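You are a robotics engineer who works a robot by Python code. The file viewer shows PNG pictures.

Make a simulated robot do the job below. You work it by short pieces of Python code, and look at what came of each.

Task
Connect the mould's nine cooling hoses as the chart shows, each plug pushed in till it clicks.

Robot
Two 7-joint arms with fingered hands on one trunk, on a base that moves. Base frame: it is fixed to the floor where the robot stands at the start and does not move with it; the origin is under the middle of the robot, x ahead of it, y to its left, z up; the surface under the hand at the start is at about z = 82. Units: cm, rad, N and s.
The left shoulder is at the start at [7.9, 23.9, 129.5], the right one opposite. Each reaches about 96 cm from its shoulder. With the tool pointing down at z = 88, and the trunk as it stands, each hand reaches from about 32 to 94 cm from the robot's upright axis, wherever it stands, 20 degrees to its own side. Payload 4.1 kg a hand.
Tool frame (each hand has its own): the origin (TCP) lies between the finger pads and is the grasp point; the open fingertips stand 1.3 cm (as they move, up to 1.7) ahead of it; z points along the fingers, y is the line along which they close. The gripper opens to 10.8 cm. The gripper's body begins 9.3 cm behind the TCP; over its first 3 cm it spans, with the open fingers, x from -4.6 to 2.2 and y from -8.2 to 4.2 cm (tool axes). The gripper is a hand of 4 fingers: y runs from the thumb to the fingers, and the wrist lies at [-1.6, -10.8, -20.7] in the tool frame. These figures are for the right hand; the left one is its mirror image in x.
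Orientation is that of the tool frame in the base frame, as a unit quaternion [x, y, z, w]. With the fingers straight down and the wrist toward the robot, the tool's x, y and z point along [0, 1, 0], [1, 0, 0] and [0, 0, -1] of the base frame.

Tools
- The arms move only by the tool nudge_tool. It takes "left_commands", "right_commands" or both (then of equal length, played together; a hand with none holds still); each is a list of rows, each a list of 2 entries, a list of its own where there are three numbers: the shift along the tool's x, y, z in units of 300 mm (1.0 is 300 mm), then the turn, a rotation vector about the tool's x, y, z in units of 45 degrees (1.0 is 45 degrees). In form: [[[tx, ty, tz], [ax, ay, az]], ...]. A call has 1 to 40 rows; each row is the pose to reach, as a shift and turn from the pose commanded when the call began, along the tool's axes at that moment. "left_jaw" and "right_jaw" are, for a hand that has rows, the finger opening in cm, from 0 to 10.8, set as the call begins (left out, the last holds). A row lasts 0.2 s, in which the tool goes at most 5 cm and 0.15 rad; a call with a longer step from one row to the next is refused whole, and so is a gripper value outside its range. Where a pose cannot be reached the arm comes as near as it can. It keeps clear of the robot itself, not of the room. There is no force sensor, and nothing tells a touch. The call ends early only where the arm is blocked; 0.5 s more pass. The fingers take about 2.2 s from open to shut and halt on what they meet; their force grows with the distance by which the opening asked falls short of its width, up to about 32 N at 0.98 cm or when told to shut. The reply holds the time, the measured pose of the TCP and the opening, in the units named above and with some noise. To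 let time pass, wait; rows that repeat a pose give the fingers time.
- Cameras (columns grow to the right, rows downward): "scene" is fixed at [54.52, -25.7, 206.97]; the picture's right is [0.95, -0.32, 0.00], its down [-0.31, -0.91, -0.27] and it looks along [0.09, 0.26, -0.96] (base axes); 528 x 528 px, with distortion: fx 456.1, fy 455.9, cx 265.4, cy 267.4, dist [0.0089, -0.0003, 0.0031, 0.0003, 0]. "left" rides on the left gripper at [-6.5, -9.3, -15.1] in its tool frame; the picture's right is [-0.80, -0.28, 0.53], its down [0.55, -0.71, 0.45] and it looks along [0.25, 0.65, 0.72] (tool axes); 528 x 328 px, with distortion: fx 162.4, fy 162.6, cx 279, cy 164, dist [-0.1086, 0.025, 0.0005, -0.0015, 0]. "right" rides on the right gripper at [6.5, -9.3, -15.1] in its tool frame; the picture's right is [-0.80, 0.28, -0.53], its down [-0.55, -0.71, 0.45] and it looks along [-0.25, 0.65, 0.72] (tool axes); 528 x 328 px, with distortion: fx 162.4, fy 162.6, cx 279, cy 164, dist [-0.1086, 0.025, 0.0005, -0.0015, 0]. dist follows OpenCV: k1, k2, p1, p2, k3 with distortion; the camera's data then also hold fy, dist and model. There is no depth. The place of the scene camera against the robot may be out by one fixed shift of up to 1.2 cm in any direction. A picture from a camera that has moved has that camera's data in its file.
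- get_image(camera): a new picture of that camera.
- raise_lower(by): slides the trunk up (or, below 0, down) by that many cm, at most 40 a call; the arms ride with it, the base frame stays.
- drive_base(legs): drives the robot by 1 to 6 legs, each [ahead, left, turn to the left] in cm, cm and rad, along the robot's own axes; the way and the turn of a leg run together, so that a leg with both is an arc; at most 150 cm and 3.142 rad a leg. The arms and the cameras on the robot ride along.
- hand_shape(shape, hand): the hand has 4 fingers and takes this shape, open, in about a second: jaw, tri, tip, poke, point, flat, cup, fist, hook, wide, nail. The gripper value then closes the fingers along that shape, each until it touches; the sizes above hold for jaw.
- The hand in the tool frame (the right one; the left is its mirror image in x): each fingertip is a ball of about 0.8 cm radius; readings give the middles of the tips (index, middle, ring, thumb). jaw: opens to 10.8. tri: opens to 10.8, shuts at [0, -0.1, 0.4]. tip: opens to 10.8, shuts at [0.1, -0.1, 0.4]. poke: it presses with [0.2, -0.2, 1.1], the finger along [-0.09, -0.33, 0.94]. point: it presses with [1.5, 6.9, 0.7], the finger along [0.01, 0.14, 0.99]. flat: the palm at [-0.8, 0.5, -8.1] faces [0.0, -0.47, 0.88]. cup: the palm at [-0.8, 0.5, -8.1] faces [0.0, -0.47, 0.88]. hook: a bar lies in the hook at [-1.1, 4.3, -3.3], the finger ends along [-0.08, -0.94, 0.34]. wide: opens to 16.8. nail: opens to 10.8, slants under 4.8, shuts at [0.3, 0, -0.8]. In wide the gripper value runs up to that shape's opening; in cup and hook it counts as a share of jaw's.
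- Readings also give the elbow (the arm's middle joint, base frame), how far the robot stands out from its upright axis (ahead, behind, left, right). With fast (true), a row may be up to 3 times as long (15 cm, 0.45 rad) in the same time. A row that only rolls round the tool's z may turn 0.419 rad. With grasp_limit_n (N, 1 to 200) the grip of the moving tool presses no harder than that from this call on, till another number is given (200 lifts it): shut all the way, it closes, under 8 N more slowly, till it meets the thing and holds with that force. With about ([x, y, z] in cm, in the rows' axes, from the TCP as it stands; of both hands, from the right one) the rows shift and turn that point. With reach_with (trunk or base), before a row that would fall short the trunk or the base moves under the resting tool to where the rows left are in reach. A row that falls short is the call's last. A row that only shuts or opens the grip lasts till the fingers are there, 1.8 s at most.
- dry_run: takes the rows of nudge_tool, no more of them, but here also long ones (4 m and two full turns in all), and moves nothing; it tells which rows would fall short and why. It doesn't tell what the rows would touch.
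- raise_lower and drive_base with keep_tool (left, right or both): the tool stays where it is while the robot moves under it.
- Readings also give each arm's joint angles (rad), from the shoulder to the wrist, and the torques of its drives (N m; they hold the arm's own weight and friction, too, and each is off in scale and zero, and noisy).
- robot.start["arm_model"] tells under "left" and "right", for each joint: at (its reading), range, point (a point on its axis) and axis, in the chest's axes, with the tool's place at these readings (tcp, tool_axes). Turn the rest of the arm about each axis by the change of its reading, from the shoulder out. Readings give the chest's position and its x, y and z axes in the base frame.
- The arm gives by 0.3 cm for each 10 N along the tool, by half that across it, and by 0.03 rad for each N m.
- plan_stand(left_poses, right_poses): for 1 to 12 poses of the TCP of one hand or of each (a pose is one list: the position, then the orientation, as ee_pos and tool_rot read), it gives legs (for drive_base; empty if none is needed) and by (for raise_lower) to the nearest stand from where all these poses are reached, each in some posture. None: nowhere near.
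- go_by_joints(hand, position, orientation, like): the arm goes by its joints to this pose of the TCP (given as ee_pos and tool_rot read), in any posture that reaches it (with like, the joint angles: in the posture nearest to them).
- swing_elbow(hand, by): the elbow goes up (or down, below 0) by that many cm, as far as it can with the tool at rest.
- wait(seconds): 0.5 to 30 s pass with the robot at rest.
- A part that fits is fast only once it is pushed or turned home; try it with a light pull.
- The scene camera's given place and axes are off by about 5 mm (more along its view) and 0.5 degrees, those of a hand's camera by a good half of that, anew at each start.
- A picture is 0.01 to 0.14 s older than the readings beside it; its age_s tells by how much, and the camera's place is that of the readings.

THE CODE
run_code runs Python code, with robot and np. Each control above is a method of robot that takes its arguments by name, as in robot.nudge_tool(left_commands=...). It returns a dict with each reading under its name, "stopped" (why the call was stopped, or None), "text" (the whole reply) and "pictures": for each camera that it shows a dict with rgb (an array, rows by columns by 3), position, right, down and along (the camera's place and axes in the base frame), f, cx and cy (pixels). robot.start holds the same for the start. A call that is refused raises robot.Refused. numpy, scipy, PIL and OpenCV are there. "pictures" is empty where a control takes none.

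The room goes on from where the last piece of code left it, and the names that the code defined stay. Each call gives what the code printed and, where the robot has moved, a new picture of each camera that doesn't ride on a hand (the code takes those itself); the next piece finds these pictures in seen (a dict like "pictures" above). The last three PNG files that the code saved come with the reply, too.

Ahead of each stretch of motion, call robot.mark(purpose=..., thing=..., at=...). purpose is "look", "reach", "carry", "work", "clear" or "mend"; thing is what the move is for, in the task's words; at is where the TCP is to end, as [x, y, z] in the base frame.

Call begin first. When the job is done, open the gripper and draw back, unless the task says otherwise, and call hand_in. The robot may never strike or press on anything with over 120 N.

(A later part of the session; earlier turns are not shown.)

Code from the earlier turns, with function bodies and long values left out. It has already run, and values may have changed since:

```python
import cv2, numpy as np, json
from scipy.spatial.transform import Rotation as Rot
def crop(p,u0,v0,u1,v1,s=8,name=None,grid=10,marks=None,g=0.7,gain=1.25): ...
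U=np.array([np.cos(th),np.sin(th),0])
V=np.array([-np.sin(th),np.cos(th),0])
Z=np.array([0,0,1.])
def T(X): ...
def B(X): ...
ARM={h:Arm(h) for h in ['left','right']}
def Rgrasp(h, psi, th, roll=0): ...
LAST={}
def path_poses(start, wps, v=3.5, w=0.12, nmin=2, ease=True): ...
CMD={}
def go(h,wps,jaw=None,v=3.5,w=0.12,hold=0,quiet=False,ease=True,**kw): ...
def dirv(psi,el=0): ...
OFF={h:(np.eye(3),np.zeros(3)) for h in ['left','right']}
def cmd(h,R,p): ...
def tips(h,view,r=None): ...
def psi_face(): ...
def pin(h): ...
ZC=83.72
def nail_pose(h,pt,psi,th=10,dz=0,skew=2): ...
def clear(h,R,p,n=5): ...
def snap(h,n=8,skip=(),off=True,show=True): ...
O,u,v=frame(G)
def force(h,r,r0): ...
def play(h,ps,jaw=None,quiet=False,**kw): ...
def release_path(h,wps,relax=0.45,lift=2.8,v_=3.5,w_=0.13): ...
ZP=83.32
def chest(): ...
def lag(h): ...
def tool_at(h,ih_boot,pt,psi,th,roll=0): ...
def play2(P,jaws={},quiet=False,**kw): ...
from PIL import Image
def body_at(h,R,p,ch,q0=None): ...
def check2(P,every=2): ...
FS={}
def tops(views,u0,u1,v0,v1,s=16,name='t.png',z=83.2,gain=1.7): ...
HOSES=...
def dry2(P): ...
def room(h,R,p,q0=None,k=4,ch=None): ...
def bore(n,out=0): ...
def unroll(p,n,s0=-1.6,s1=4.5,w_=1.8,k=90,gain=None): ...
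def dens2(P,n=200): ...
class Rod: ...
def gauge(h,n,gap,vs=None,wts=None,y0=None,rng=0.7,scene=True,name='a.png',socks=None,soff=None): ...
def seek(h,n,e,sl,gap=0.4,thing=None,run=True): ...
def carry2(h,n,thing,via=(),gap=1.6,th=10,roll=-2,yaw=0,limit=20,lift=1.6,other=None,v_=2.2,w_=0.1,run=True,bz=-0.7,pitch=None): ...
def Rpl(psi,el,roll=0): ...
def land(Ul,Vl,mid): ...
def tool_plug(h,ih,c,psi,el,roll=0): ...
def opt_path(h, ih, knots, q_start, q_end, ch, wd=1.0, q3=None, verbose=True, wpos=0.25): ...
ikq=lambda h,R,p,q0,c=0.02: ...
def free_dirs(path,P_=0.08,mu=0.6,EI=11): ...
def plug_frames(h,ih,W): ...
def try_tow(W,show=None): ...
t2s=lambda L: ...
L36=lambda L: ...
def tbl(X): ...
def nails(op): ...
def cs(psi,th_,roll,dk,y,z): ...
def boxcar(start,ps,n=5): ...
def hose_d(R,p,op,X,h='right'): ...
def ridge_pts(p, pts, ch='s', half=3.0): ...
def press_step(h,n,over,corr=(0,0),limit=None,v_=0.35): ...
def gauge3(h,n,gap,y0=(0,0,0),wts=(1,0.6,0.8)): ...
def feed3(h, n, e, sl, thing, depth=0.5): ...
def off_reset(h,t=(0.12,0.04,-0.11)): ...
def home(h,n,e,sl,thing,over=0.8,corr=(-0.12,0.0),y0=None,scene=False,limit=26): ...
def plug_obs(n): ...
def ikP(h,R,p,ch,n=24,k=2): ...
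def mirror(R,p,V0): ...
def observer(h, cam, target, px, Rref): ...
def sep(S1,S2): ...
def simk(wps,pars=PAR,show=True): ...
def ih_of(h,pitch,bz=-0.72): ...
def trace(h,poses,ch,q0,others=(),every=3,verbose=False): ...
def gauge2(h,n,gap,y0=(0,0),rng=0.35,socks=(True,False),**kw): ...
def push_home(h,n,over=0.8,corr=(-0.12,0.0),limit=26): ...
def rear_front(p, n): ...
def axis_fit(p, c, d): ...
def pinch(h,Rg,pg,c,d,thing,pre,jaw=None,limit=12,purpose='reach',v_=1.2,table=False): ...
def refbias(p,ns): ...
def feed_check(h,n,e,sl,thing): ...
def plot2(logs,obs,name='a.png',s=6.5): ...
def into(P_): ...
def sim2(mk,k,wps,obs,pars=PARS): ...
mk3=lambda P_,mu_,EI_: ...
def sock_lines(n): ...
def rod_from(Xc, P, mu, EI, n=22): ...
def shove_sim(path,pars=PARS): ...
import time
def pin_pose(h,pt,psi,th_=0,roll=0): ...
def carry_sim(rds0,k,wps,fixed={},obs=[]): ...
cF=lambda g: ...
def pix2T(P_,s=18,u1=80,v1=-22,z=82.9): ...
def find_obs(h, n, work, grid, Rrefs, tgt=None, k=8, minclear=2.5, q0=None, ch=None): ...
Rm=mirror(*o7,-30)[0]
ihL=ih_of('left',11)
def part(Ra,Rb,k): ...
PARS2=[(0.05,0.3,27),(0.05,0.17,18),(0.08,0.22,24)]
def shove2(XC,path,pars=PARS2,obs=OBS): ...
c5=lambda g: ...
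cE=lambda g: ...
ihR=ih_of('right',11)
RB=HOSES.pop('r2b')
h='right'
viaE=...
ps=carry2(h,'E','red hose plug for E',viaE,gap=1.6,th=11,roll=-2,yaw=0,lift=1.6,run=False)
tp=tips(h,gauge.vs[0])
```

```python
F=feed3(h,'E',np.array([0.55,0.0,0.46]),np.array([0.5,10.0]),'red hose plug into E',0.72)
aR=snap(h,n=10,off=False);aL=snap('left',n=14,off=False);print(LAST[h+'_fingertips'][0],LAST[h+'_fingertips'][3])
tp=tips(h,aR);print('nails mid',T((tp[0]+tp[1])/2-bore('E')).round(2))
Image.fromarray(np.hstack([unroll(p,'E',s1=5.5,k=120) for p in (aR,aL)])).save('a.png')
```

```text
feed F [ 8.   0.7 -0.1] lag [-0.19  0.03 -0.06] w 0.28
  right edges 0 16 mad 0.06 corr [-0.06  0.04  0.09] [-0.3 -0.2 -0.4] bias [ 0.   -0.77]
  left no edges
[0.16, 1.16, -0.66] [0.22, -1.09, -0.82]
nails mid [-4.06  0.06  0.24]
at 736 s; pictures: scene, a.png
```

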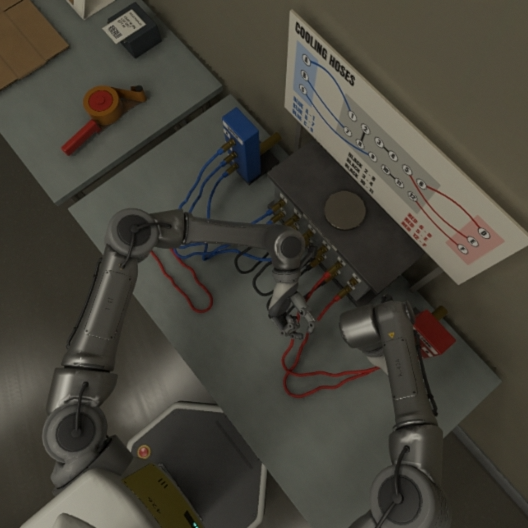

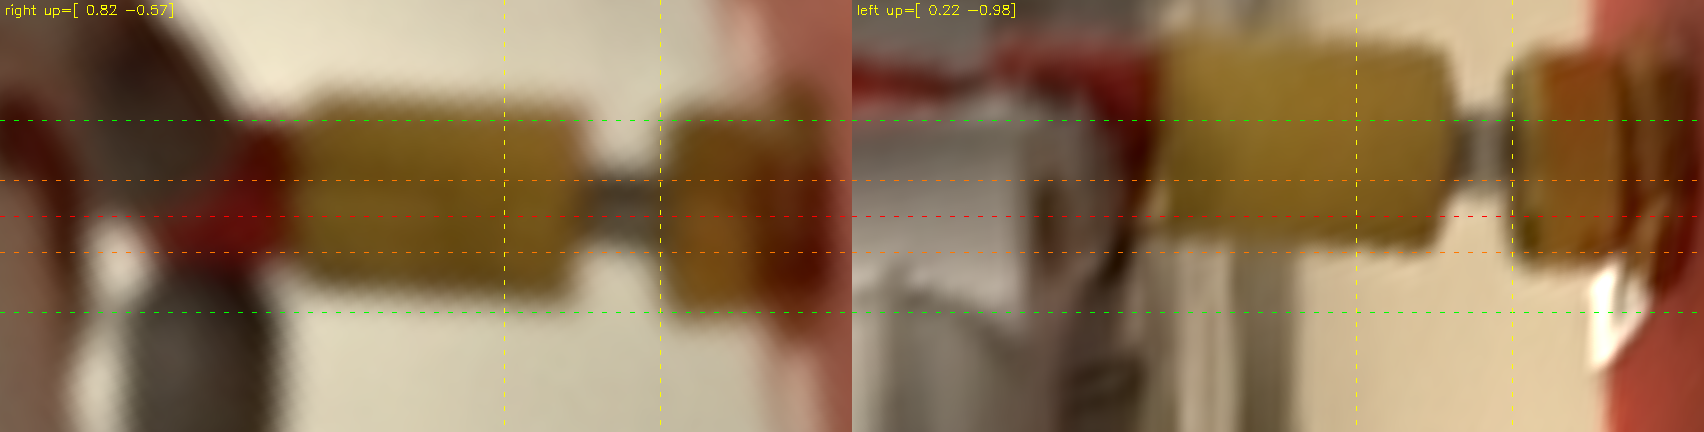

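```python
R_,p_=CMD[h];r0=dict(LAST)
Rr=Rot.from_rotvec(v*np.radians(-3.0)+Z*np.radians(-3.0)).as_matrix();Rn=Rr@R_;print('x axis',T(R_[:,0]).round(3),T(Rn[:,0]).round(3))
nm=np.array([0.15,0,-0.85]);mid=p_+R_@nm;pn=mid-Z*0.82+u*0.1-Rn@nm;print(room(h,Rn,pn+OFF[h][1]))
robot.mark(purpose='work',thing='red hose plug in E: grip deeper',at=pn.round(1).tolist())
r=play(h,[(R_,p_-u*0.12)]*3+path_poses((R_,p_-u*0.12),[(Rn,pn)],v=0.4,w=0.04,ease=False),jaw=2.0,quiet=True);print(r[h+'_gripper_width'],force(h,r,FS['r0']))
aR=snap(h,n=10,off=False);aL=snap('left',n=14,off=False);print(LAST[h+'_fingertips'][0],LAST[h+'_fingertips'][3])
tp=tips(h,aR);print('nails mid',T((tp[0]+tp[1])/2-bore('E')).round(2))
Image.fromarray(np.hstack([unroll(p,'E',s1=5.5,k=120) for p in (aR,aL)])).save('a.png')
```

```text
x axis [0.984 0.113 0.138] [0.98  0.062 0.19 ]
(0.42, [(3.2, ('dip', 'sE')), (3.3, ('mcp', 'sD')), (3.6, ('wrist', 'sD')), (4.1, ('thumbIP', 'sE'))])
2.09 [-0.4 -0.  -0.2]
  right edges 7 15 mad 0.08 corr [-0.16 -0.06  0.05] [ 0.3 -0.5  0.1] bias [ 0.69 -0.75]
  left no edges
[0.18, 1.88, -0.71] [0.0, -1.89, -0.85]
nails mid [-3.82 -0.01 -0.48]
at 738 s; pictures: scene, a.png
```

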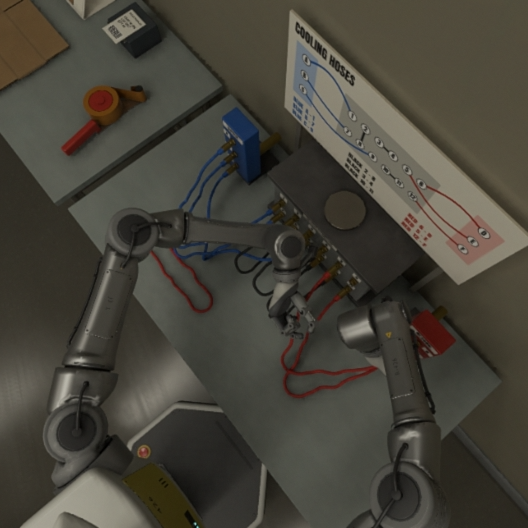

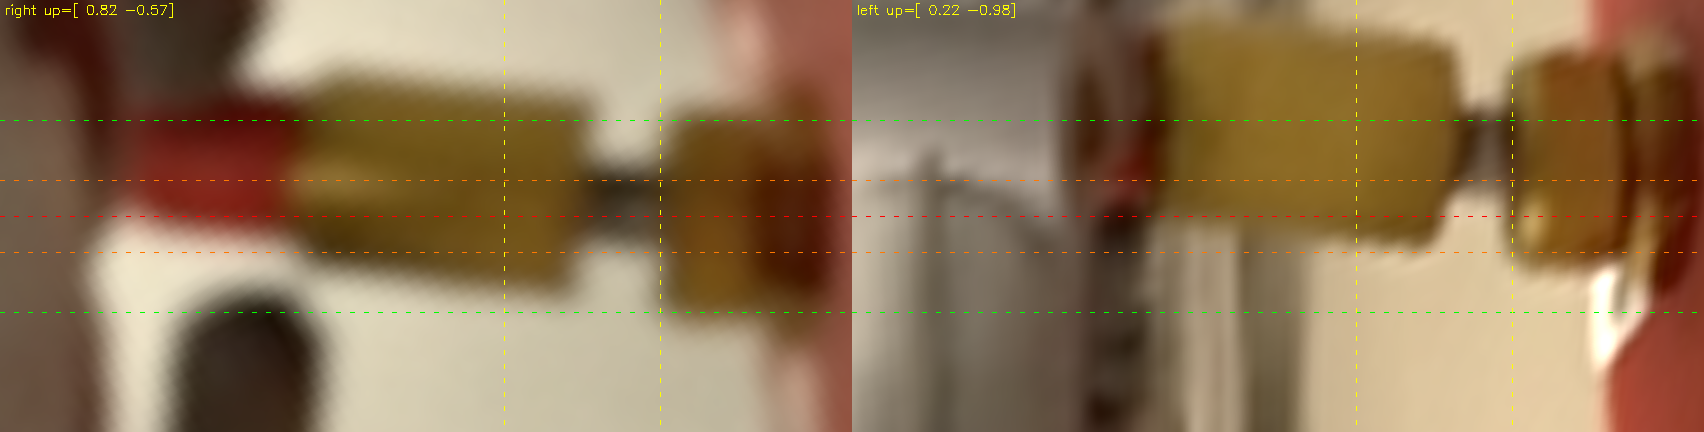

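```python
R_,p_=CMD[h];r0=dict(LAST)
r=play(h,[(R_,p_-Z*0.09+v*0.05)],jaw=0,grasp_limit_n=15,quiet=True);print('w',r[h+'_gripper_width'],r[h+'_fingertips'][0],r[h+'_fingertips'][3],force(h,r,r0))
r=go(h,[(R_,p_+Z*0.28+v*0.05)],v=0.25,ease=False,jaw=0,grasp_limit_n=27,quiet=True);print('w',r[h+'_gripper_width'],r[h+'_fingertips'][0],r[h+'_fingertips'][3],force(h,r,r0))
aR=snap(h,n=10,off=False);aL=snap('left',n=14,off=False)
tp=tips(h,aR);print('nails mid',T((tp[0]+tp[1])/2-bore('E')).round(2))
Image.fromarray(np.hstack([unroll(p,'E',s1=5.5,k=120) for p in (aR,aL)])).save('a.png')
```

```text
w 1.04 [0.37, 1.3, -0.83] [0.14, -1.33, -0.88] [ 1.3 -0.3 -0.7]
w 0.93 [0.37, 1.3, -0.83] [0.24, -1.17, -0.9] [1.2 0.3 1.6]
  right edges 7 16 mad 0.1 corr [0.02 0.06 0.07] [-0.6  0.5  0.3] bias [ 0.69 -0.86]
  left no edges
nails mid [-3.7   0.01 -0.26]
at 740 s; pictures: scene, a.png
```

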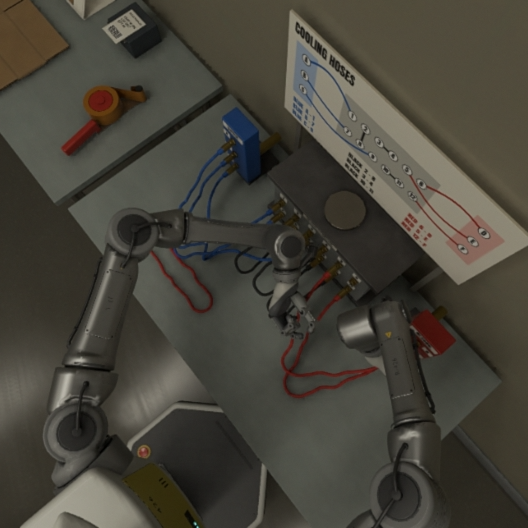

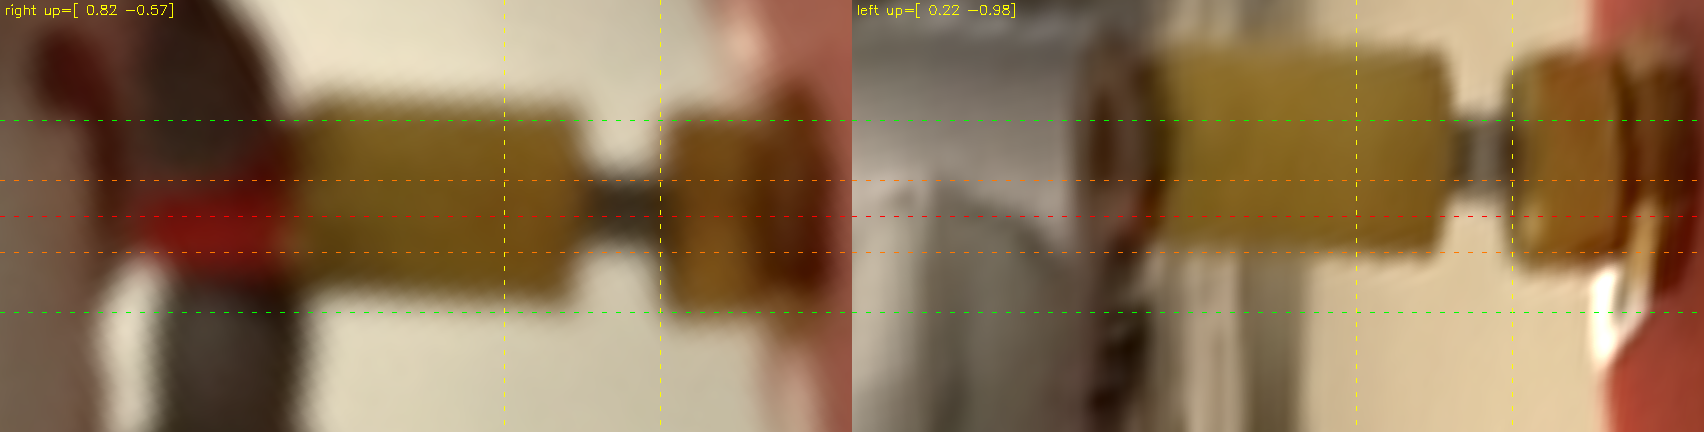

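```python
R_,p_=CMD[h];FS.update(r0=dict(r0),l0=lag(h),mouth=p_-u*0.74,R=R_)
robot.mark(purpose='work',thing='red hose plug into E',at=(p_+u*0.56).round(1).tolist())
ok=push_home(h,'E',over=1.15,corr=(-0.24,0.03),limit=29)
print(ok,rear_front(FS['seat'],'E'))
```

```text
over 1.15 F [27.6  1.7 -1.1] lag [-0.98 -0.03  0.11] turn [-0.3  0.4 -0.1] w 0.81 [0.31, 1.15, -0.78] [0.24, -1.17, -0.9]
short of seat -0.17
pull F [-11.5   0.4  -1. ] lag [ 0.38  0.1  -0.04] gave 0.41 w 0.77
LATCHED
[0.31, 1.15, -0.78] [0.24, -1.17, -0.9]
True [ 2.29  0.26 -0.17]
at 743 s; pictures: scene, a.png
```

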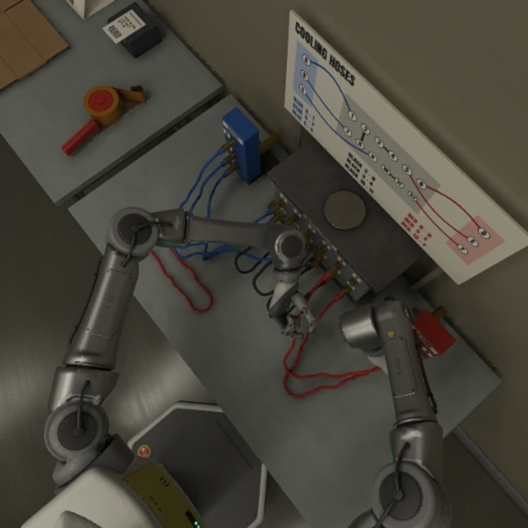

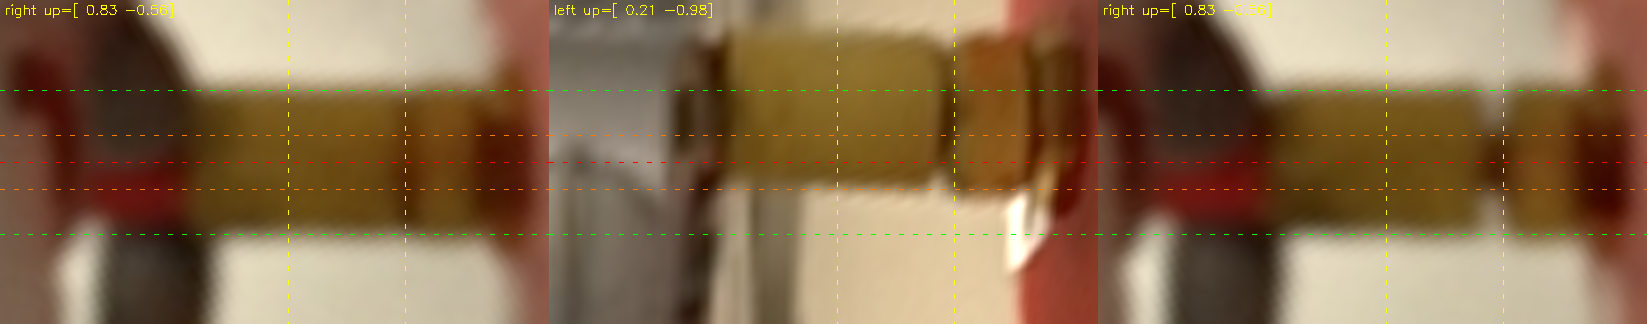

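```python
sc=snap('scene',n=12);aL=snap('left',n=10,off=False);aR=snap('right',n=10,off=False)
tops([sc],28,80,-64,24,s=12,name='a.png')
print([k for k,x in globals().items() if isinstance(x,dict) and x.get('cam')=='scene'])
for k in ('b1','b2','b3'): print(k,np.round(dens2(HOSES[k],14),0).astype(int).tolist())
```

```text
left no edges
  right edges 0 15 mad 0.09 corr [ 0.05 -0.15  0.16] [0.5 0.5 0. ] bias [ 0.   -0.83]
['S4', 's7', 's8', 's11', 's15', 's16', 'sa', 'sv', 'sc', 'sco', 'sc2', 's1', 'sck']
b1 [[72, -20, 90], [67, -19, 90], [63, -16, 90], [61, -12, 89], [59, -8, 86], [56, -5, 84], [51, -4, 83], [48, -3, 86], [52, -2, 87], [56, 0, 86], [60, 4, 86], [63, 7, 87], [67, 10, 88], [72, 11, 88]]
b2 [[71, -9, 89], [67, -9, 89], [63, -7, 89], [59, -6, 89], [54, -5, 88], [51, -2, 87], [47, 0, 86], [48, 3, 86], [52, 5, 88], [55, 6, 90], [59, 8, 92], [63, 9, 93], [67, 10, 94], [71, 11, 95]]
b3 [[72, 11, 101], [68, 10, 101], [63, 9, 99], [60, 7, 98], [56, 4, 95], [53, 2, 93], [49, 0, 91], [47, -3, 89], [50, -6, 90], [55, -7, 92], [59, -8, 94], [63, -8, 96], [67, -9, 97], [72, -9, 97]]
at 743 s; pictures: a.png
```

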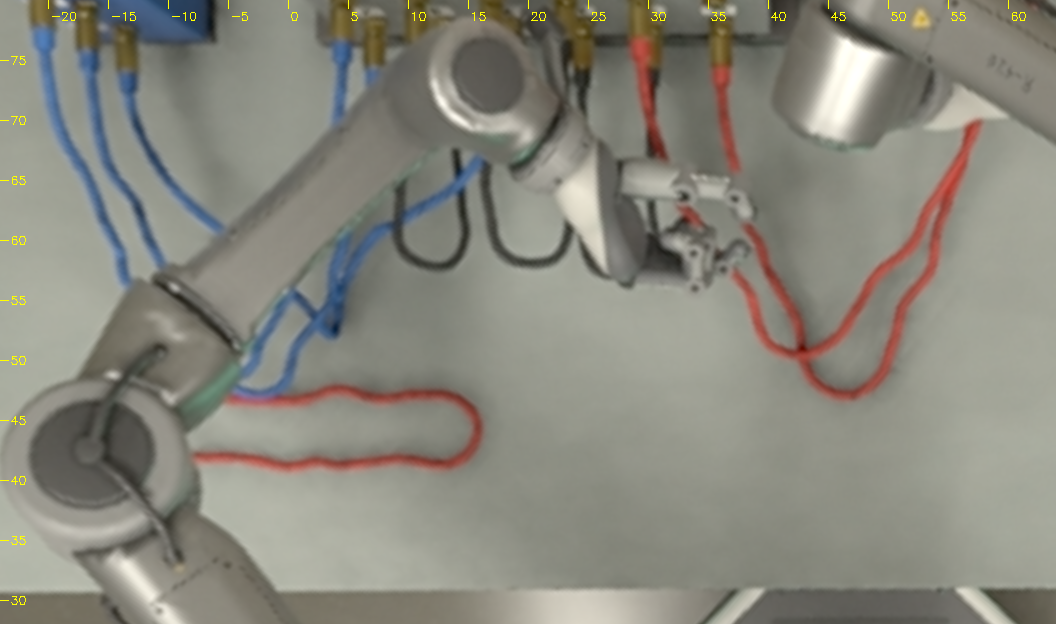

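```python
HOSES['r2']=RB
R1X=np.array([(42,8),(41.4,0),(41.5,-6),(41.5,-13),(42.3,-15.3),(44.3,-16),(46.4,-15),(47.3,-12),(47,-8),(47.7,-4),(46.7,2),(47,8)])
XC1=((np.array([42,15.3]),90),(np.array([47,15.3]),90),R1X)
OBS1=[(dens2(HOSES[k],20),0.4) for k in ('r3','r2','k3','b1','b2','b3')]
def plot3(logs,obs,name='a.png',s=4.6):
    ims=[]
    for log in logs:
        im=np.full((int(92*s),int(112*s),3),255,np.uint8);f=lambda X:np.c_[(24-X[:,1])*s,(84-X[:,0])*s].astype(np.int32);g=lambda X:np.c_[(24-X[:,1])*s,(90-(X[:,2]-82.5))*s].astype(np.int32)
        cv2.polylines(im,[f(np.array([[31,35],[31,-80],[88,-80]]))],False,(150,150,150),1)
        for a,b_ in [(-3,-42),(-52.5,-61),(15,7)]: cv2.polylines(im,[f(np.array([[88,a],[76.5,a],[76.5,b_],[88,b_]]))],False,(90,90,90),2)
        for O in obs: cv2.polylines(im,[f(O)],False,(0,0,0),2);cv2.polylines(im,[g(O)],False,(0,0,0),1)
        for i,X in enumerate(log):
            k=i/max(len(log)-1,1);col=(int(255*k),int(190*(1-k)*(k>0)),int(255*(1-k)));wd=2 if i in(0,len(log)-1) else 1
            for pr in (f,g):
                cv2.polylines(im,[pr(X)],False,col,wd,cv2.LINE_AA)
                for e_ in (X[:2],X[-2:]): cv2.polylines(im,[pr(e_)],False,col,wd+2)
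        ims.append(im)
    while len(ims)%3 and len(ims)>3: ims.append(ims[0]*0+255)
    Image.fromarray(np.vstack([np.hstack(ims[i:i+3]) for i in range(0,len(ims),3)])).save(name)
rd1=[]
for P_,mu_,EI_ in PARS2:
    rd=rod_from(XC1,P_,mu_,EI_);rd.obs=OBS1
    for i in range(6): rd.step()
    rd1.append(rd)
cD=lambda g:T(bore('D',g+2.5));L_=[];t0=time.time()
tail=[((50,-36,93),62,10,0),((62,-47,99.5),30,8,0),(cD(1.6),0,0,0),(cD(-1.3),0,0,0)]
for wps in ([((46.5,15,84.8),90,0,0),((43,9,85),88,0,0),((42,-10,85),88,0,0),((42,-29,86),85,0,0)]+tail,
            [((46.5,15,84.8),90,0,0),((44,9,86),80,4,0),((47,-12,88),70,6,0),((50,-27,91),65,8,0)]+tail[1:]):
    print(wps[2]);lg,o1=carry_sim(rd1,1,wps,obs=OBS1);L_+=[l[::2]+l[-1:] for l in lg];print('   minU',[round(min(X[:,0].min() for X in l),1) for l in lg])
plot3(L_,[o[0] for o in OBS1]);print(time.time()-t0)
```

```text
((42, -10, 85), 88, 0, 0)
   Mmax [0.1 2.3 0.8] end [-0.  -2.3  0.3] other [[47.0, -32.2, 83.3], 101.0, -4.1] minV -64.5
   Mmax [0.  1.7 0.5] end [ 0.1 -1.7  0.1] other [[44.2, -30.9, 83.3], 98.3, 1.3] minV -63.2
   Mmax [0.  2.  0.7] end [ 0.  -2.   0.1] other [[43.3, -31.4, 83.3], 103.4, -1.4] minV -63.4
   minU [np.float64(26.8), np.float64(27.0), np.float64(26.4)]
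((47, -12, 88), 70, 6, 0)
   Mmax [0.1 2.3 1.8] end [-0.  -2.3  0.2] other [[50.3, -30.4, 83.4], 93.0, -5.6] minV -63.1
   Mmax [0.1 1.7 1.1] end [ 0.1 -1.6  0. ] other [[48.4, -29.2, 83.3], 95.9, -3.1] minV -62.0
   Mmax [0.1 2.  1.6] end [ 0. -2.  0.] other [[48.4, -29.4, 83.3], 97.2, -4.2] minV -62.1
   minU [np.float64(24.4), np.float64(24.4), np.float64(24.2)]
18.994056224822998
at 743 s; pictures: a.png
```

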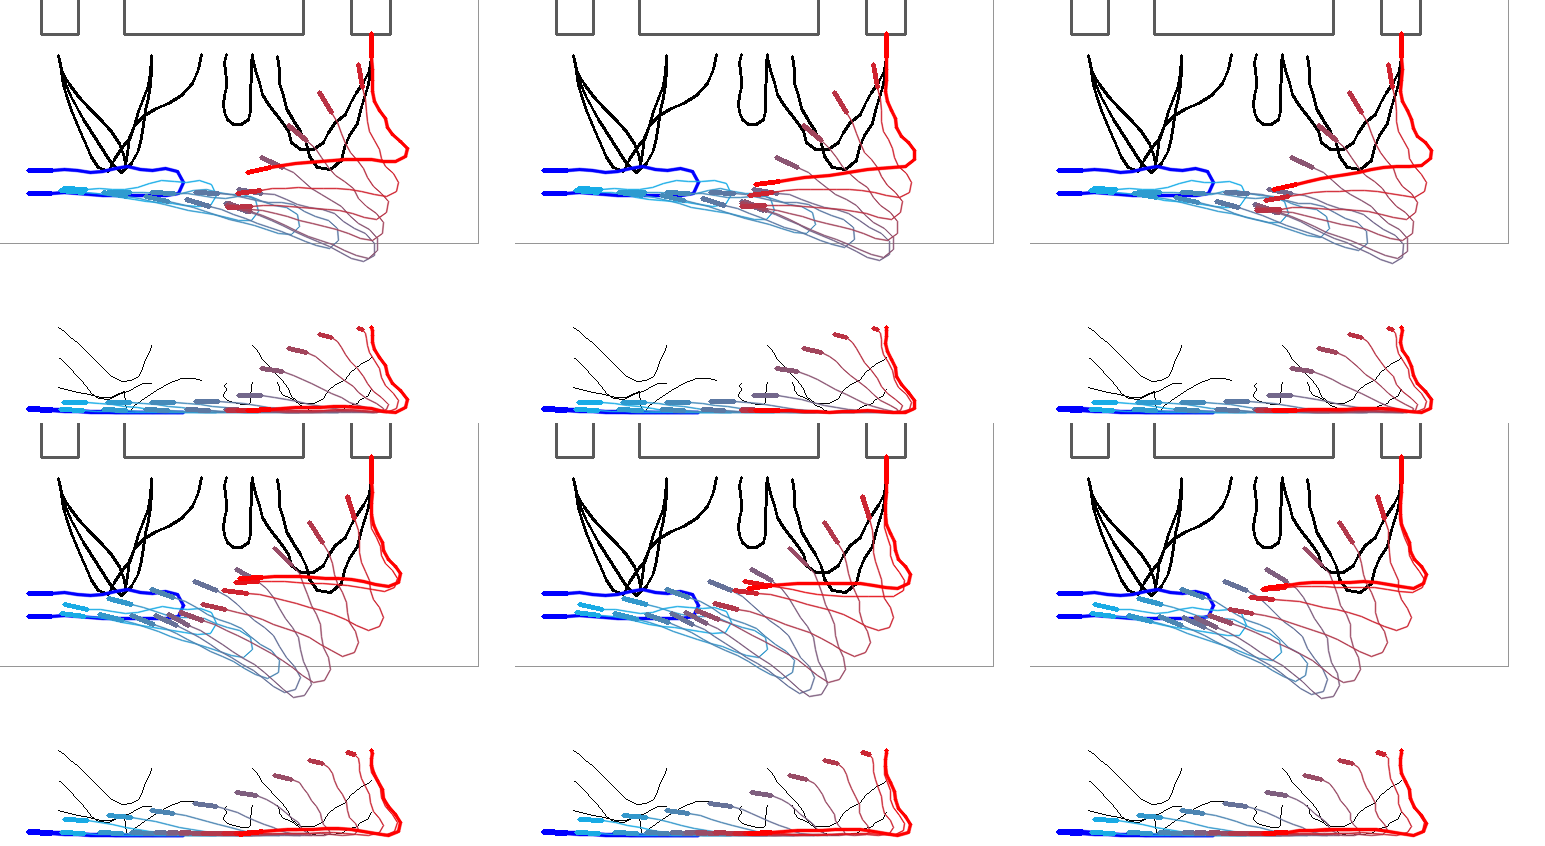

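```python
h='left'
Rg4,pg4=nail_pose(h,B((47,13.3,ZP)),90,11,dz=-0.3,skew=3)
RD,pD_=tool_at(h,np.array([-0.15,0,-0.7]),T(bore('D',4.4-1.3-1.0)),psi_face(),11,2)
R6,p6=tool_at(h,np.array([-0.15,0,-0.7]),T(bore(6,4.4-1.3-1.0)),psi_face(),11,2)
ch0=chest();print(T(ch0[0]))
qL=np.array([1.6,0.5,-1.8,1.2,-1.4,1.6,0.0])
for dv,du in ((0,0),(-8,0),(-15,0),(-8,3),(0,4)):
    ch=(ch0[0]+V*dv+U*du,ch0[1])
    out=[]
    for R_,p_ in ((Rg4,pg4),(RD,pD_),(R6,p6)):
        q,e=ARM[h].ik(ch[1].T@(p_-ch[0]),ch[1].T@R_,qL,it=120,center=0.03);out.append((round(e,3),round(float(ARM[h].margin(q)),2),q.round(1).tolist()))
    print(dv,du,out)
print(room(h,Rg4,pg4,q0=qL,k=6));print(room(h,RD,pD_,q0=qL,k=4));print(room(h,R6,p6,q0=qL,k=4))
Q=lambda R_,p_:np.r_[p_,Rot.from_matrix(R_).as_quat()].tolist()
print(robot.plan_stand(left_poses=[Q(Rg4,pg4),Q(RD,pD_),Q(R6,p6)])['text'][:400])
```

```text
[  2.95568984 -49.66657123 117.64      ]
0 0 [(np.float64(0.0), 0.41, [1.3, 1.4, -1.9, 1.1, -1.3, 1.6, 0.0]), (np.float64(0.0), 0.19, [1.9, -0.0, -1.8, 0.4, -1.5, 1.8, -0.8]), (np.float64(0.0), 0.39, [1.8, 0.5, -1.9, 1.1, -1.6, 1.6, -0.6])]
-8 0 [(np.float64(0.0), 0.4, [1.2, 1.3, -1.9, 0.8, -1.3, 1.6, -0.3]), (np.float64(0.0), 0.27, [1.9, 0.2, -1.9, 0.8, -1.5, 1.7, -0.7]), (np.float64(0.0), 0.43, [1.8, 0.7, -1.9, 1.2, -1.7, 1.6, -0.7])]
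-15 0 [(np.float64(0.0), 0.37, [1.1, 1.2, -1.9, 0.4, -1.2, 1.6, -0.6]), (np.float64(0.0), 0.32, [1.9, 0.4, -1.9, 1.0, -1.5, 1.7, -0.7]), (np.float64(0.0), 0.47, [1.8, 0.8, -1.9, 1.3, -1.7, 1.5, -0.7])]
-8 3 [(np.float64(0.0), 0.44, [1.2, 1.4, -1.9, 1.0, -1.3, 1.6, -0.2]), (np.float64(0.0), 0.28, [1.9, 0.3, -1.9, 1.0, -1.4, 1.7, -0.6]), (np.float64(0.0), 0.42, [1.8, 0.7, -1.9, 1.4, -1.7, 1.6, -0.6])]
0 4 [(np.float64(0.0), 0.45, [1.2, 1.5, -1.9, 1.3, -1.3, 1.6, 0.1]), (np.float64(0.0), 0.21, [1.9, 0.1, -1.9, 0.7, -1.4, 1.8, -0.6]), (np.float64(0.0), 0.39, [1.9, 0.5, -1.9, 1.3, -1.6, 1.6, -0.5])]
(0.43, [(0.5, ('w6', 'h_b3')), (0.6, ('wrist', 'h_b3')), (3.0, ('wrist', 'h_b2')), (4.8, ('thenar', 'h_b2')), (6.6, ('bracket', 'h_b3')), (6.8, ('ring', 'h_b2'))])
(0.19, [(2.1, ('dip', 'sD')), (2.6, ('pip', 'return')), (2.6, ('thumbIP', 'return')), (2.7, ('thenar', 'return'))])
(0.37, [(1.0, ('mid', 'p5')), (1.4, ('dip', 'p5')), (1.4, ('ring', 'h_r2')), (1.9, ('pip', 'p5'))])
legs: [[0.0, 0.0, -0.524]]
by: 0.0
at 743 s; pictures: scene
```

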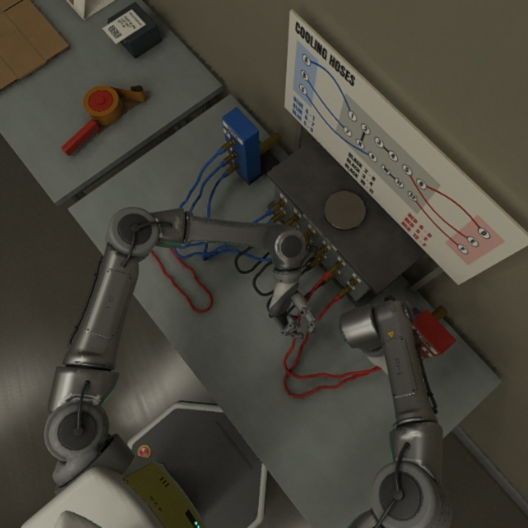

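```python
L_=[];t0=time.time()
tail=[((50.5,-38,94.5),62,10,0),((62,-48,100),30,8,0),(cD(1.6),0,0,0),(cD(-1.3),0,0,0)]
LN=[[((46.5,15,84.8),90,0,0),((41.5,13,86),93,2,0),((39.8,3,88),98,5,0),((41,-14,88.5),98,6,0),((41,-28,88.5),98,6,0)],
    [((46.5,15,84.8),90,0,0),((41.5,13,86),96,2,0),((39.8,3,88),104,5,0),((42,-16,88.5),103,6,0),((42,-30,88.5),103,6,0)]]
for ln in LN:
    print(ln[2]);lg,o1=carry_sim(rd1,1,ln+tail,obs=OBS1);L_+=[l[::2]+l[-1:] for l in lg];print('   minU',[round(min(X[:,0].min() for X in l),1) for l in lg])
    ps=path_poses(tool_plug(h,ihL,(47,15.3,83.3),90,0,4),[tool_plug(h,ihL,c_,a_,e_,4) for c_,a_,e_,_ in ln[:4]],v=2.2,w=0.1);trace(h,ps,ch0,[1.3,1.4,-1.9,1.1,-1.3,1.6,0],every=1)
plot3(L_,[o[0] for o in OBS1]);print(time.time()-t0)
for rl in (-4,4): print(rl,room(h,*tool_plug(h,ihL,(47,15.3,83.3),90,0,rl),q0=qL,k=3),clear(h,*tool_plug(h,ihL,(47,15.3,83.3),90,0,rl),3))
```

```text
((39.8, 3, 88), 98, 5, 0)
   Mmax [0.1 2.3 0.6] end [ 0.  -2.3  0.3] other [[43.2, -32.9, 83.3], 105.1, -2.0] minV -64.7
   Mmax [0.  1.7 0.4] end [ 0.  -1.6  0.2] other [[43.0, -32.5, 83.3], 104.2, 1.3] minV -64.3
   Mmax [0.1 2.  0.5] end [ 0.  -2.   0.2] other [[42.3, -32.8, 83.3], 107.7, -0.5] minV -64.4
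   minU [np.float64(34.0), np.float64(34.0), np.float64(33.6)]
margin 0.39 ik 0.0 dq 0.09 [((1.6, 10), ('thumbIP', 'h_b3')), ((2.0, 9), ('thenar', 'h_b3')), ((2.3, 0), ('wrist', 'h_b3')), ((2.6, 0), ('w6', 'h_b3'))] []
((39.8, 3, 88), 104, 5, 0)
   Mmax [0.1 2.3 0.6] end [ 0.  -2.3  0.4] other [[43.4, -33.8, 83.3], 104.1, -1.4] minV -65.8
   Mmax [0.1 1.7 0.4] end [ 0.  -1.7  0.2] other [[43.4, -33.2, 83.3], 102.5, 1.3] minV -65.4
   Mmax [0.1 2.  0.5] end [ 0.  -2.   0.3] other [[42.9, -33.5, 83.3], 105.4, -0.1] minV -65.6
   minU [np.float64(37.9), np.float64(37.7), np.float64(37.3)]
margin 0.4 ik 0.0 dq 0.09 [((1.4, 10), ('thumbIP', 'h_b3')), ((1.9, 10), ('thenar', 'h_b3')), ((2.3, 0), ('wrist', 'h_b3')), ((2.6, 0), ('w6', 'h_b3'))] []
20.739598989486694
-4 (0.37, [(-0.8, ('wrist', 'h_b3')), (-0.7, ('w6', 'h_b3')), (2.3, ('wrist', 'h_b2'))]) [(-0.75, 'wrist', 'h_b3'), (0.3, 'thumbIP', 'table'), (1.2, 'dip', 'table')]
4 (0.5, [(1.7, ('wrist', 'h_b3')), (1.9, ('w6', 'h_b3')), (3.3, ('wrist', 'h_b2'))]) [(0.81, 'thumbIP', 'table'), (0.82, 'dip', 'table'), (0.89, 'mid', 'table')]
at 743 s; pictures: a.png
```

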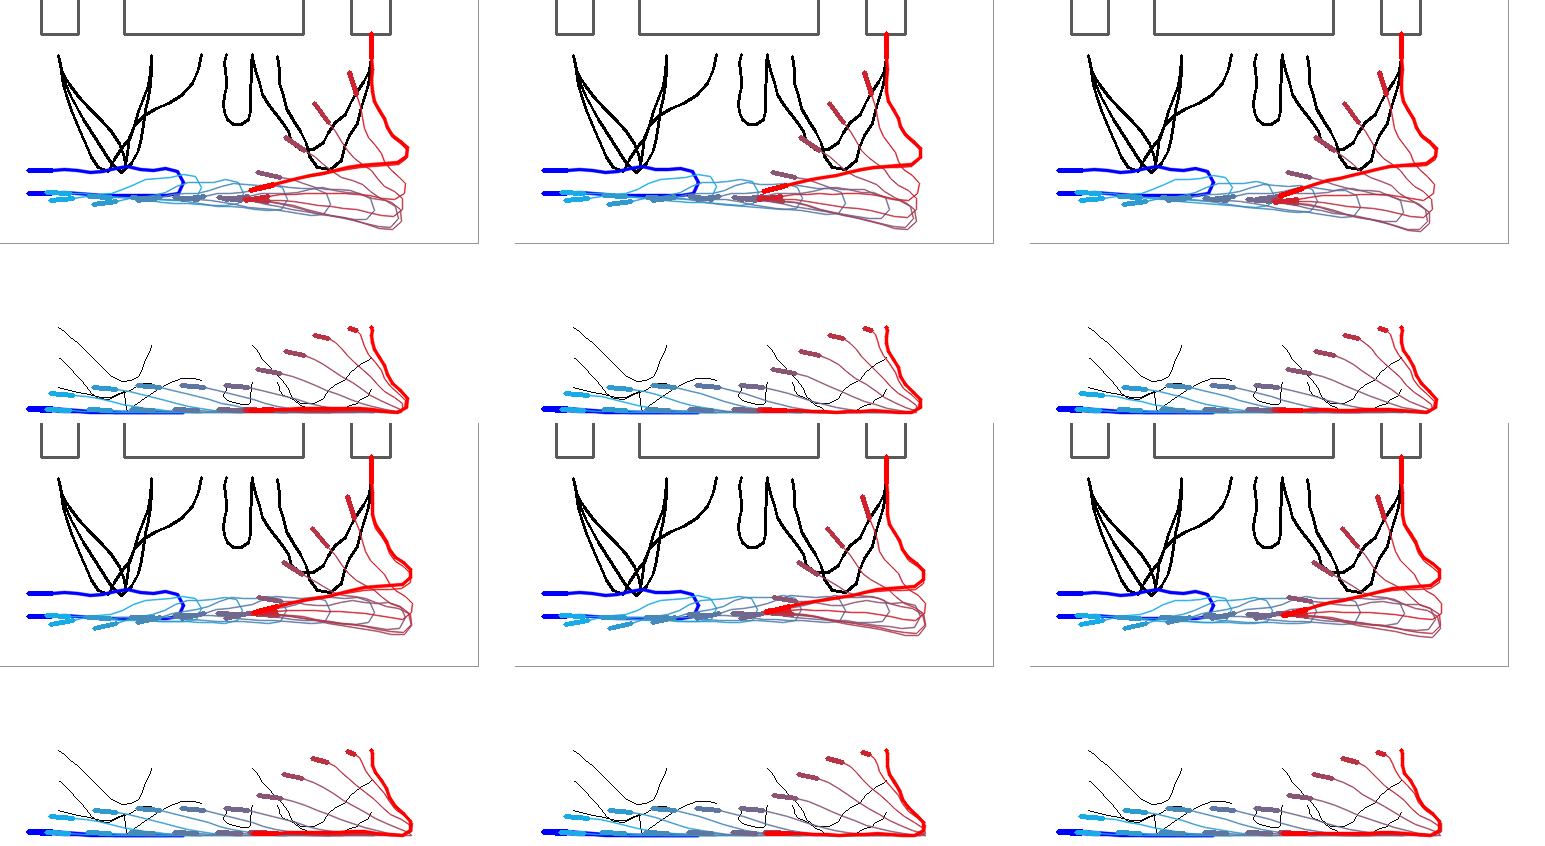

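```python
lg,o1=carry_sim(rd1[:1],1,LN[0]+tail,obs=OBS1);HOSES['r1b']=o1[0][0].nodes()[11:-1]
DV=-14;chS=(ch0[0]+V*DV,ch0[1])
workD=[tool_plug('left',ihL,c_,a_,e_) for c_,a_,e_,_ in tail[:2]]+[tool_at('left',np.array([-0.15,0,-0.7]),T(bore('D',g+4.4)),psi_face(),11,2) for g in (-1.3,1.6,0.4)]
refs=[(Rot.from_rotvec(V*a).as_matrix()@Rm,px) for a in (-0.4,0,0.4) for px in ((108,250),(108,180),(170,250),(170,180))]
t0=time.time();grid=[(a,b_,c) for a in (70,72.5) for b_ in (-76,-79,-82,-85) for c in (99,100.5,102)]
OB=find_obs('right','D',workD,grid,refs,minclear=3.0,k=6,ch=chS,q0=np.array([1.1,0.9,-1.2,1.4,-0.8,1.4,-0.9]));print(time.time()-t0)
```

```text
Mmax [0.1 2.3 0.6] end [ 0.  -2.3  0.3] other [[43.2, -32.9, 83.3], 105.1, -2.0] minV -64.7
0 err 1.65 cam [ 72.5 -76.   99. ] tcp [ 62.7 -61.5  91.5] turn 107 px (108, 180) sep 8.3 obst 3.4 margin 0.93
1 err 1.71 cam [ 72.5 -76.  100.5] tcp [ 67.7 -59.7  92. ] turn 96 px (170, 250) sep 4.7 obst 3.4 margin 1.11
2 err 1.73 cam [ 70.  -76.  100.5] tcp [ 67.5 -59.3  91.8] turn 95 px (170, 250) sep 5.0 obst 3.1 margin 1.04
3 err 1.8 cam [ 72.5 -76.  102. ] tcp [ 64.9 -62.9  90.5] turn 86 px (108, 250) sep 7.5 obst 3.8 margin 1.05
4 err 1.82 cam [ 70. -76. 102.] tcp [ 64.4 -62.1  90.3] turn 85 px (108, 250) sep 7.7 obst 3.6 margin 1.03
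5 err 1.66 cam [ 70. -76.  99.] tcp [ 58.8 -60.9 101.7] turn 125 px (108, 180) sep 4.7 obst 3.6 margin 0.88
9.949772596359253
at 743 s; pictures: none, as the robot has not moved
```

```python
for cam_,px in (((72,-82,100),(108,180)),((72,-82,100),(108,215)),((72,-82,100),(108,250))):
    Ro,po=observer('right',B(cam_),bore('D',1.2),px,Rm)
    print(px,T(po).round(1),round(np.degrees(Rot.from_matrix(Ro@CMD['right'][0].T).magnitude())),room('right',Ro,po,q0=np.array([1.1,0.9,-1.2,1.4,-0.8,1.4,-0.9]),ch=chS,k=2),room('right',Ro,po-V*DV,q0=np.array([1.1,0.9,-1.2,1.4,-0.8,1.4,-0.9]),k=2),[sep(body_at('right',Ro,po,chS,np.array([1.1,0.9,-1.2,1.4,-0.8,1.4,-0.9])),body_at('left',*w_,chS,qL)) for w_ in workD])
OD=observer('right',B((72,-82,100)),bore('D',1.2),(108,215),Rm);R1B=HOSES.pop('r1b')
R_,p_=CMD['right']
psR_=release_path('right',[(part(R_,OD[0],0.25),B((63,-56,100.5))),cmd('right',OD[0],OD[1]-V*DV)])
Rg4=Rot.from_rotvec(dirv(90)*np.radians(-4)).as_matrix()@Rgrasp('left',93,11);pg4=B((47,13.3,ZC-0.3))-Rg4@pin('left');print('roll check',T(Rg4[:,1]).round(2),T(tool_plug('left',ihL,(47,15.3,83.3),90,0,4)[0][:,1]).round(2))
Rl,pl=CMD['left']
psL_=path_poses(CMD['left'],[(part(Rl,Rg4,0.1),B((53,-34,103))),(part(Rl,Rg4,0.55),B((44,-10,101))),(part(Rl,Rg4,0.95),B((43.5,11,94))),cmd('left',Rg4,pg4+Z*2.6)],v=3.8,w=0.13)
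P={'left':psL_,'right':psR_};print(len(psL_),len(psR_));q=check2(P,every=1);dry2(P)
```

```text
(108, 180) [ 59.4 -68.1  96.8] 112 (0.71, [(8.2, ('dip', 'h_r1b')), (8.5, ('mid', 'h_r1b'))]) (0.71, [(-0.4, ('wrist', 'h_r1b')), (1.4, ('thenar', 'h_r1b'))]) [np.float64(16.8), np.float64(13.9), np.float64(12.7), np.float64(10.8), np.float64(11.6)]
(108, 215) [ 60.2 -67.8  95.3] 105 (0.78, [(8.3, ('mid', 'h_r1b')), (8.4, ('dip', 'h_r1b'))]) (0.78, [(-0.6, ('wrist', 'h_r1b')), (0.4, ('thenar', 'h_r1b'))]) [np.float64(17.3), np.float64(14.5), np.float64(12.4), np.float64(10.5), np.float64(11.3)]
(108, 250) [ 60.9 -67.9  93.7] 98 (0.82, [(8.4, ('mid', 'h_r1b')), (8.4, ('ring', 'h_r1b'))]) (0.82, [(-0.6, ('wrist', 'h_r1b')), (-0.2, ('thenar', 'h_r1b'))]) [np.float64(18.1), np.float64(14.9), np.float64(12.1), np.float64(10.3), np.float64(11.0)]
roll check [-1.   -0.05 -0.07] [-1.    0.   -0.07]
21 20
rows 21 margins {'left': np.float64(0.27), 'right': np.float64(0.4)} ik 0.0 {'left': [1.2, 1.5, -1.8, 1.2, -1.4, 1.6, 0.0], 'right': [1.0, 0.9, -1.3, 1.4, -0.6, 1.1, -1.5]}
  arms (9.3, (1, 'thumbIP', 'w6')) [(1.7, ('r', 'dip', 'pE'), 0), (1.9, ('r', 'dip', 'h_r2'), 19), (1.9, ('r', 'thumbIP', 'pE'), 2), (2.6, ('r', 'mid', 'pE'), 2), (3.0, ('r', 'mid', 'h_r2'), 19), (3.0, ('r', 'ring', 'h_r2'), 0)]
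  dry2: every row is in reach
at 743 s; pictures: scene
```

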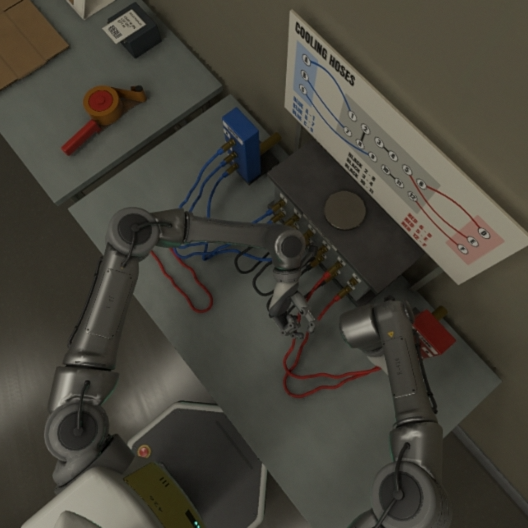

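```python
OD=observer('right',B((72,-82,100)),bore('D',1.2),(108,180),Rm)
psR_=release_path('right',[(part(R_,OD[0],0.25),B((63,-56,100.5))),cmd('right',OD[0],OD[1]-V*DV)])
P={'left':psL_,'right':psR_};q=check2(P,every=1)
robot.mark(purpose='clear',thing='red hose plug in E',at=psR_[5][1].round(1).tolist())
r=play2({'right':psR_[:5],'left':psL_[:5]},jaws={'right':2.1},quiet=True)
if not r['stopped']:
    robot.mark(purpose='reach',thing='red hose plug for D',at=pg4.round(1).tolist())
    r=play2({'right':psR_[5:],'left':psL_[5:]},jaws={'left':2.3})
aL=snap('left',n=10);aR=snap('right',n=8);sc=snap('scene',n=8)
Image.fromarray(np.vstack([crop(aL,0,0,528,328,s=2,gain=1.8,grid=50),crop(aR,0,0,528,328,s=2,gain=1.8,grid=50)])).save('c.png')
tops([aL],34,58,0,24,s=26,name='b.png',z=83.2)
```

```text
rows 21 margins {'left': np.float64(0.27), 'right': np.float64(0.4)} ik 0.0 {'left': [1.2, 1.5, -1.8, 1.2, -1.4, 1.6, 0.0], 'right': [1.0, 0.9, -1.2, 1.4, -0.5, 1.2, -1.6]}
  arms (9.3, (1, 'thumbIP', 'w6')) [(1.7, ('r', 'dip', 'pE'), 0), (1.9, ('r', 'thumbIP', 'pE'), 2), (2.6, ('r', 'mid', 'pE'), 2), (2.7, ('r', 'dip', 'h_r2'), 20), (3.0, ('r', 'ring', 'h_r2'), 0), (3.0, ('r', 'wrist', 'h_r2'), 0)]
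right t 749.8 T [ 59.56 -53.97  96.78] err [0.17 0.29 0.01] [ 0.06  0.18 -0.11] [-5. -1.  1.] w 2.21 tips [0.2, 1.86, -0.71] [-0.01, -1.85, -0.95] 
  q [0.96, 0.88, -1.22, 1.38, -0.51, 1.2, -1.61] tau [19.79, 8.46, 8.7, 2.24, 0.98, 0.15, -0.17] chest z 117.18
left t 749.8 T [47.11 13.47 85.04] err [ 0.15  0.28 -0.22] [ 0.11  0.23 -0.14] [-6.  1.  2.] w 2.3 tips [-0.17, 2.03, -0.76] [0.01, -2.0, -0.87] 
  q [1.29, 1.46, -1.87, 1.22, -1.33, 1.6, 0.03] tau [16.02, 10.96, 6.34, -2.56, 0.62, 0.6, 0.15] chest z 117.18
  left no edges
  off [ 0.15  0.28 -0.22] [-5.8  0.9  1.6]
  right no edges
  off [0.17 0.29 0.01] [-4.8 -0.8  1.2]
at 750 s; pictures: scene, c.png, b.png
```

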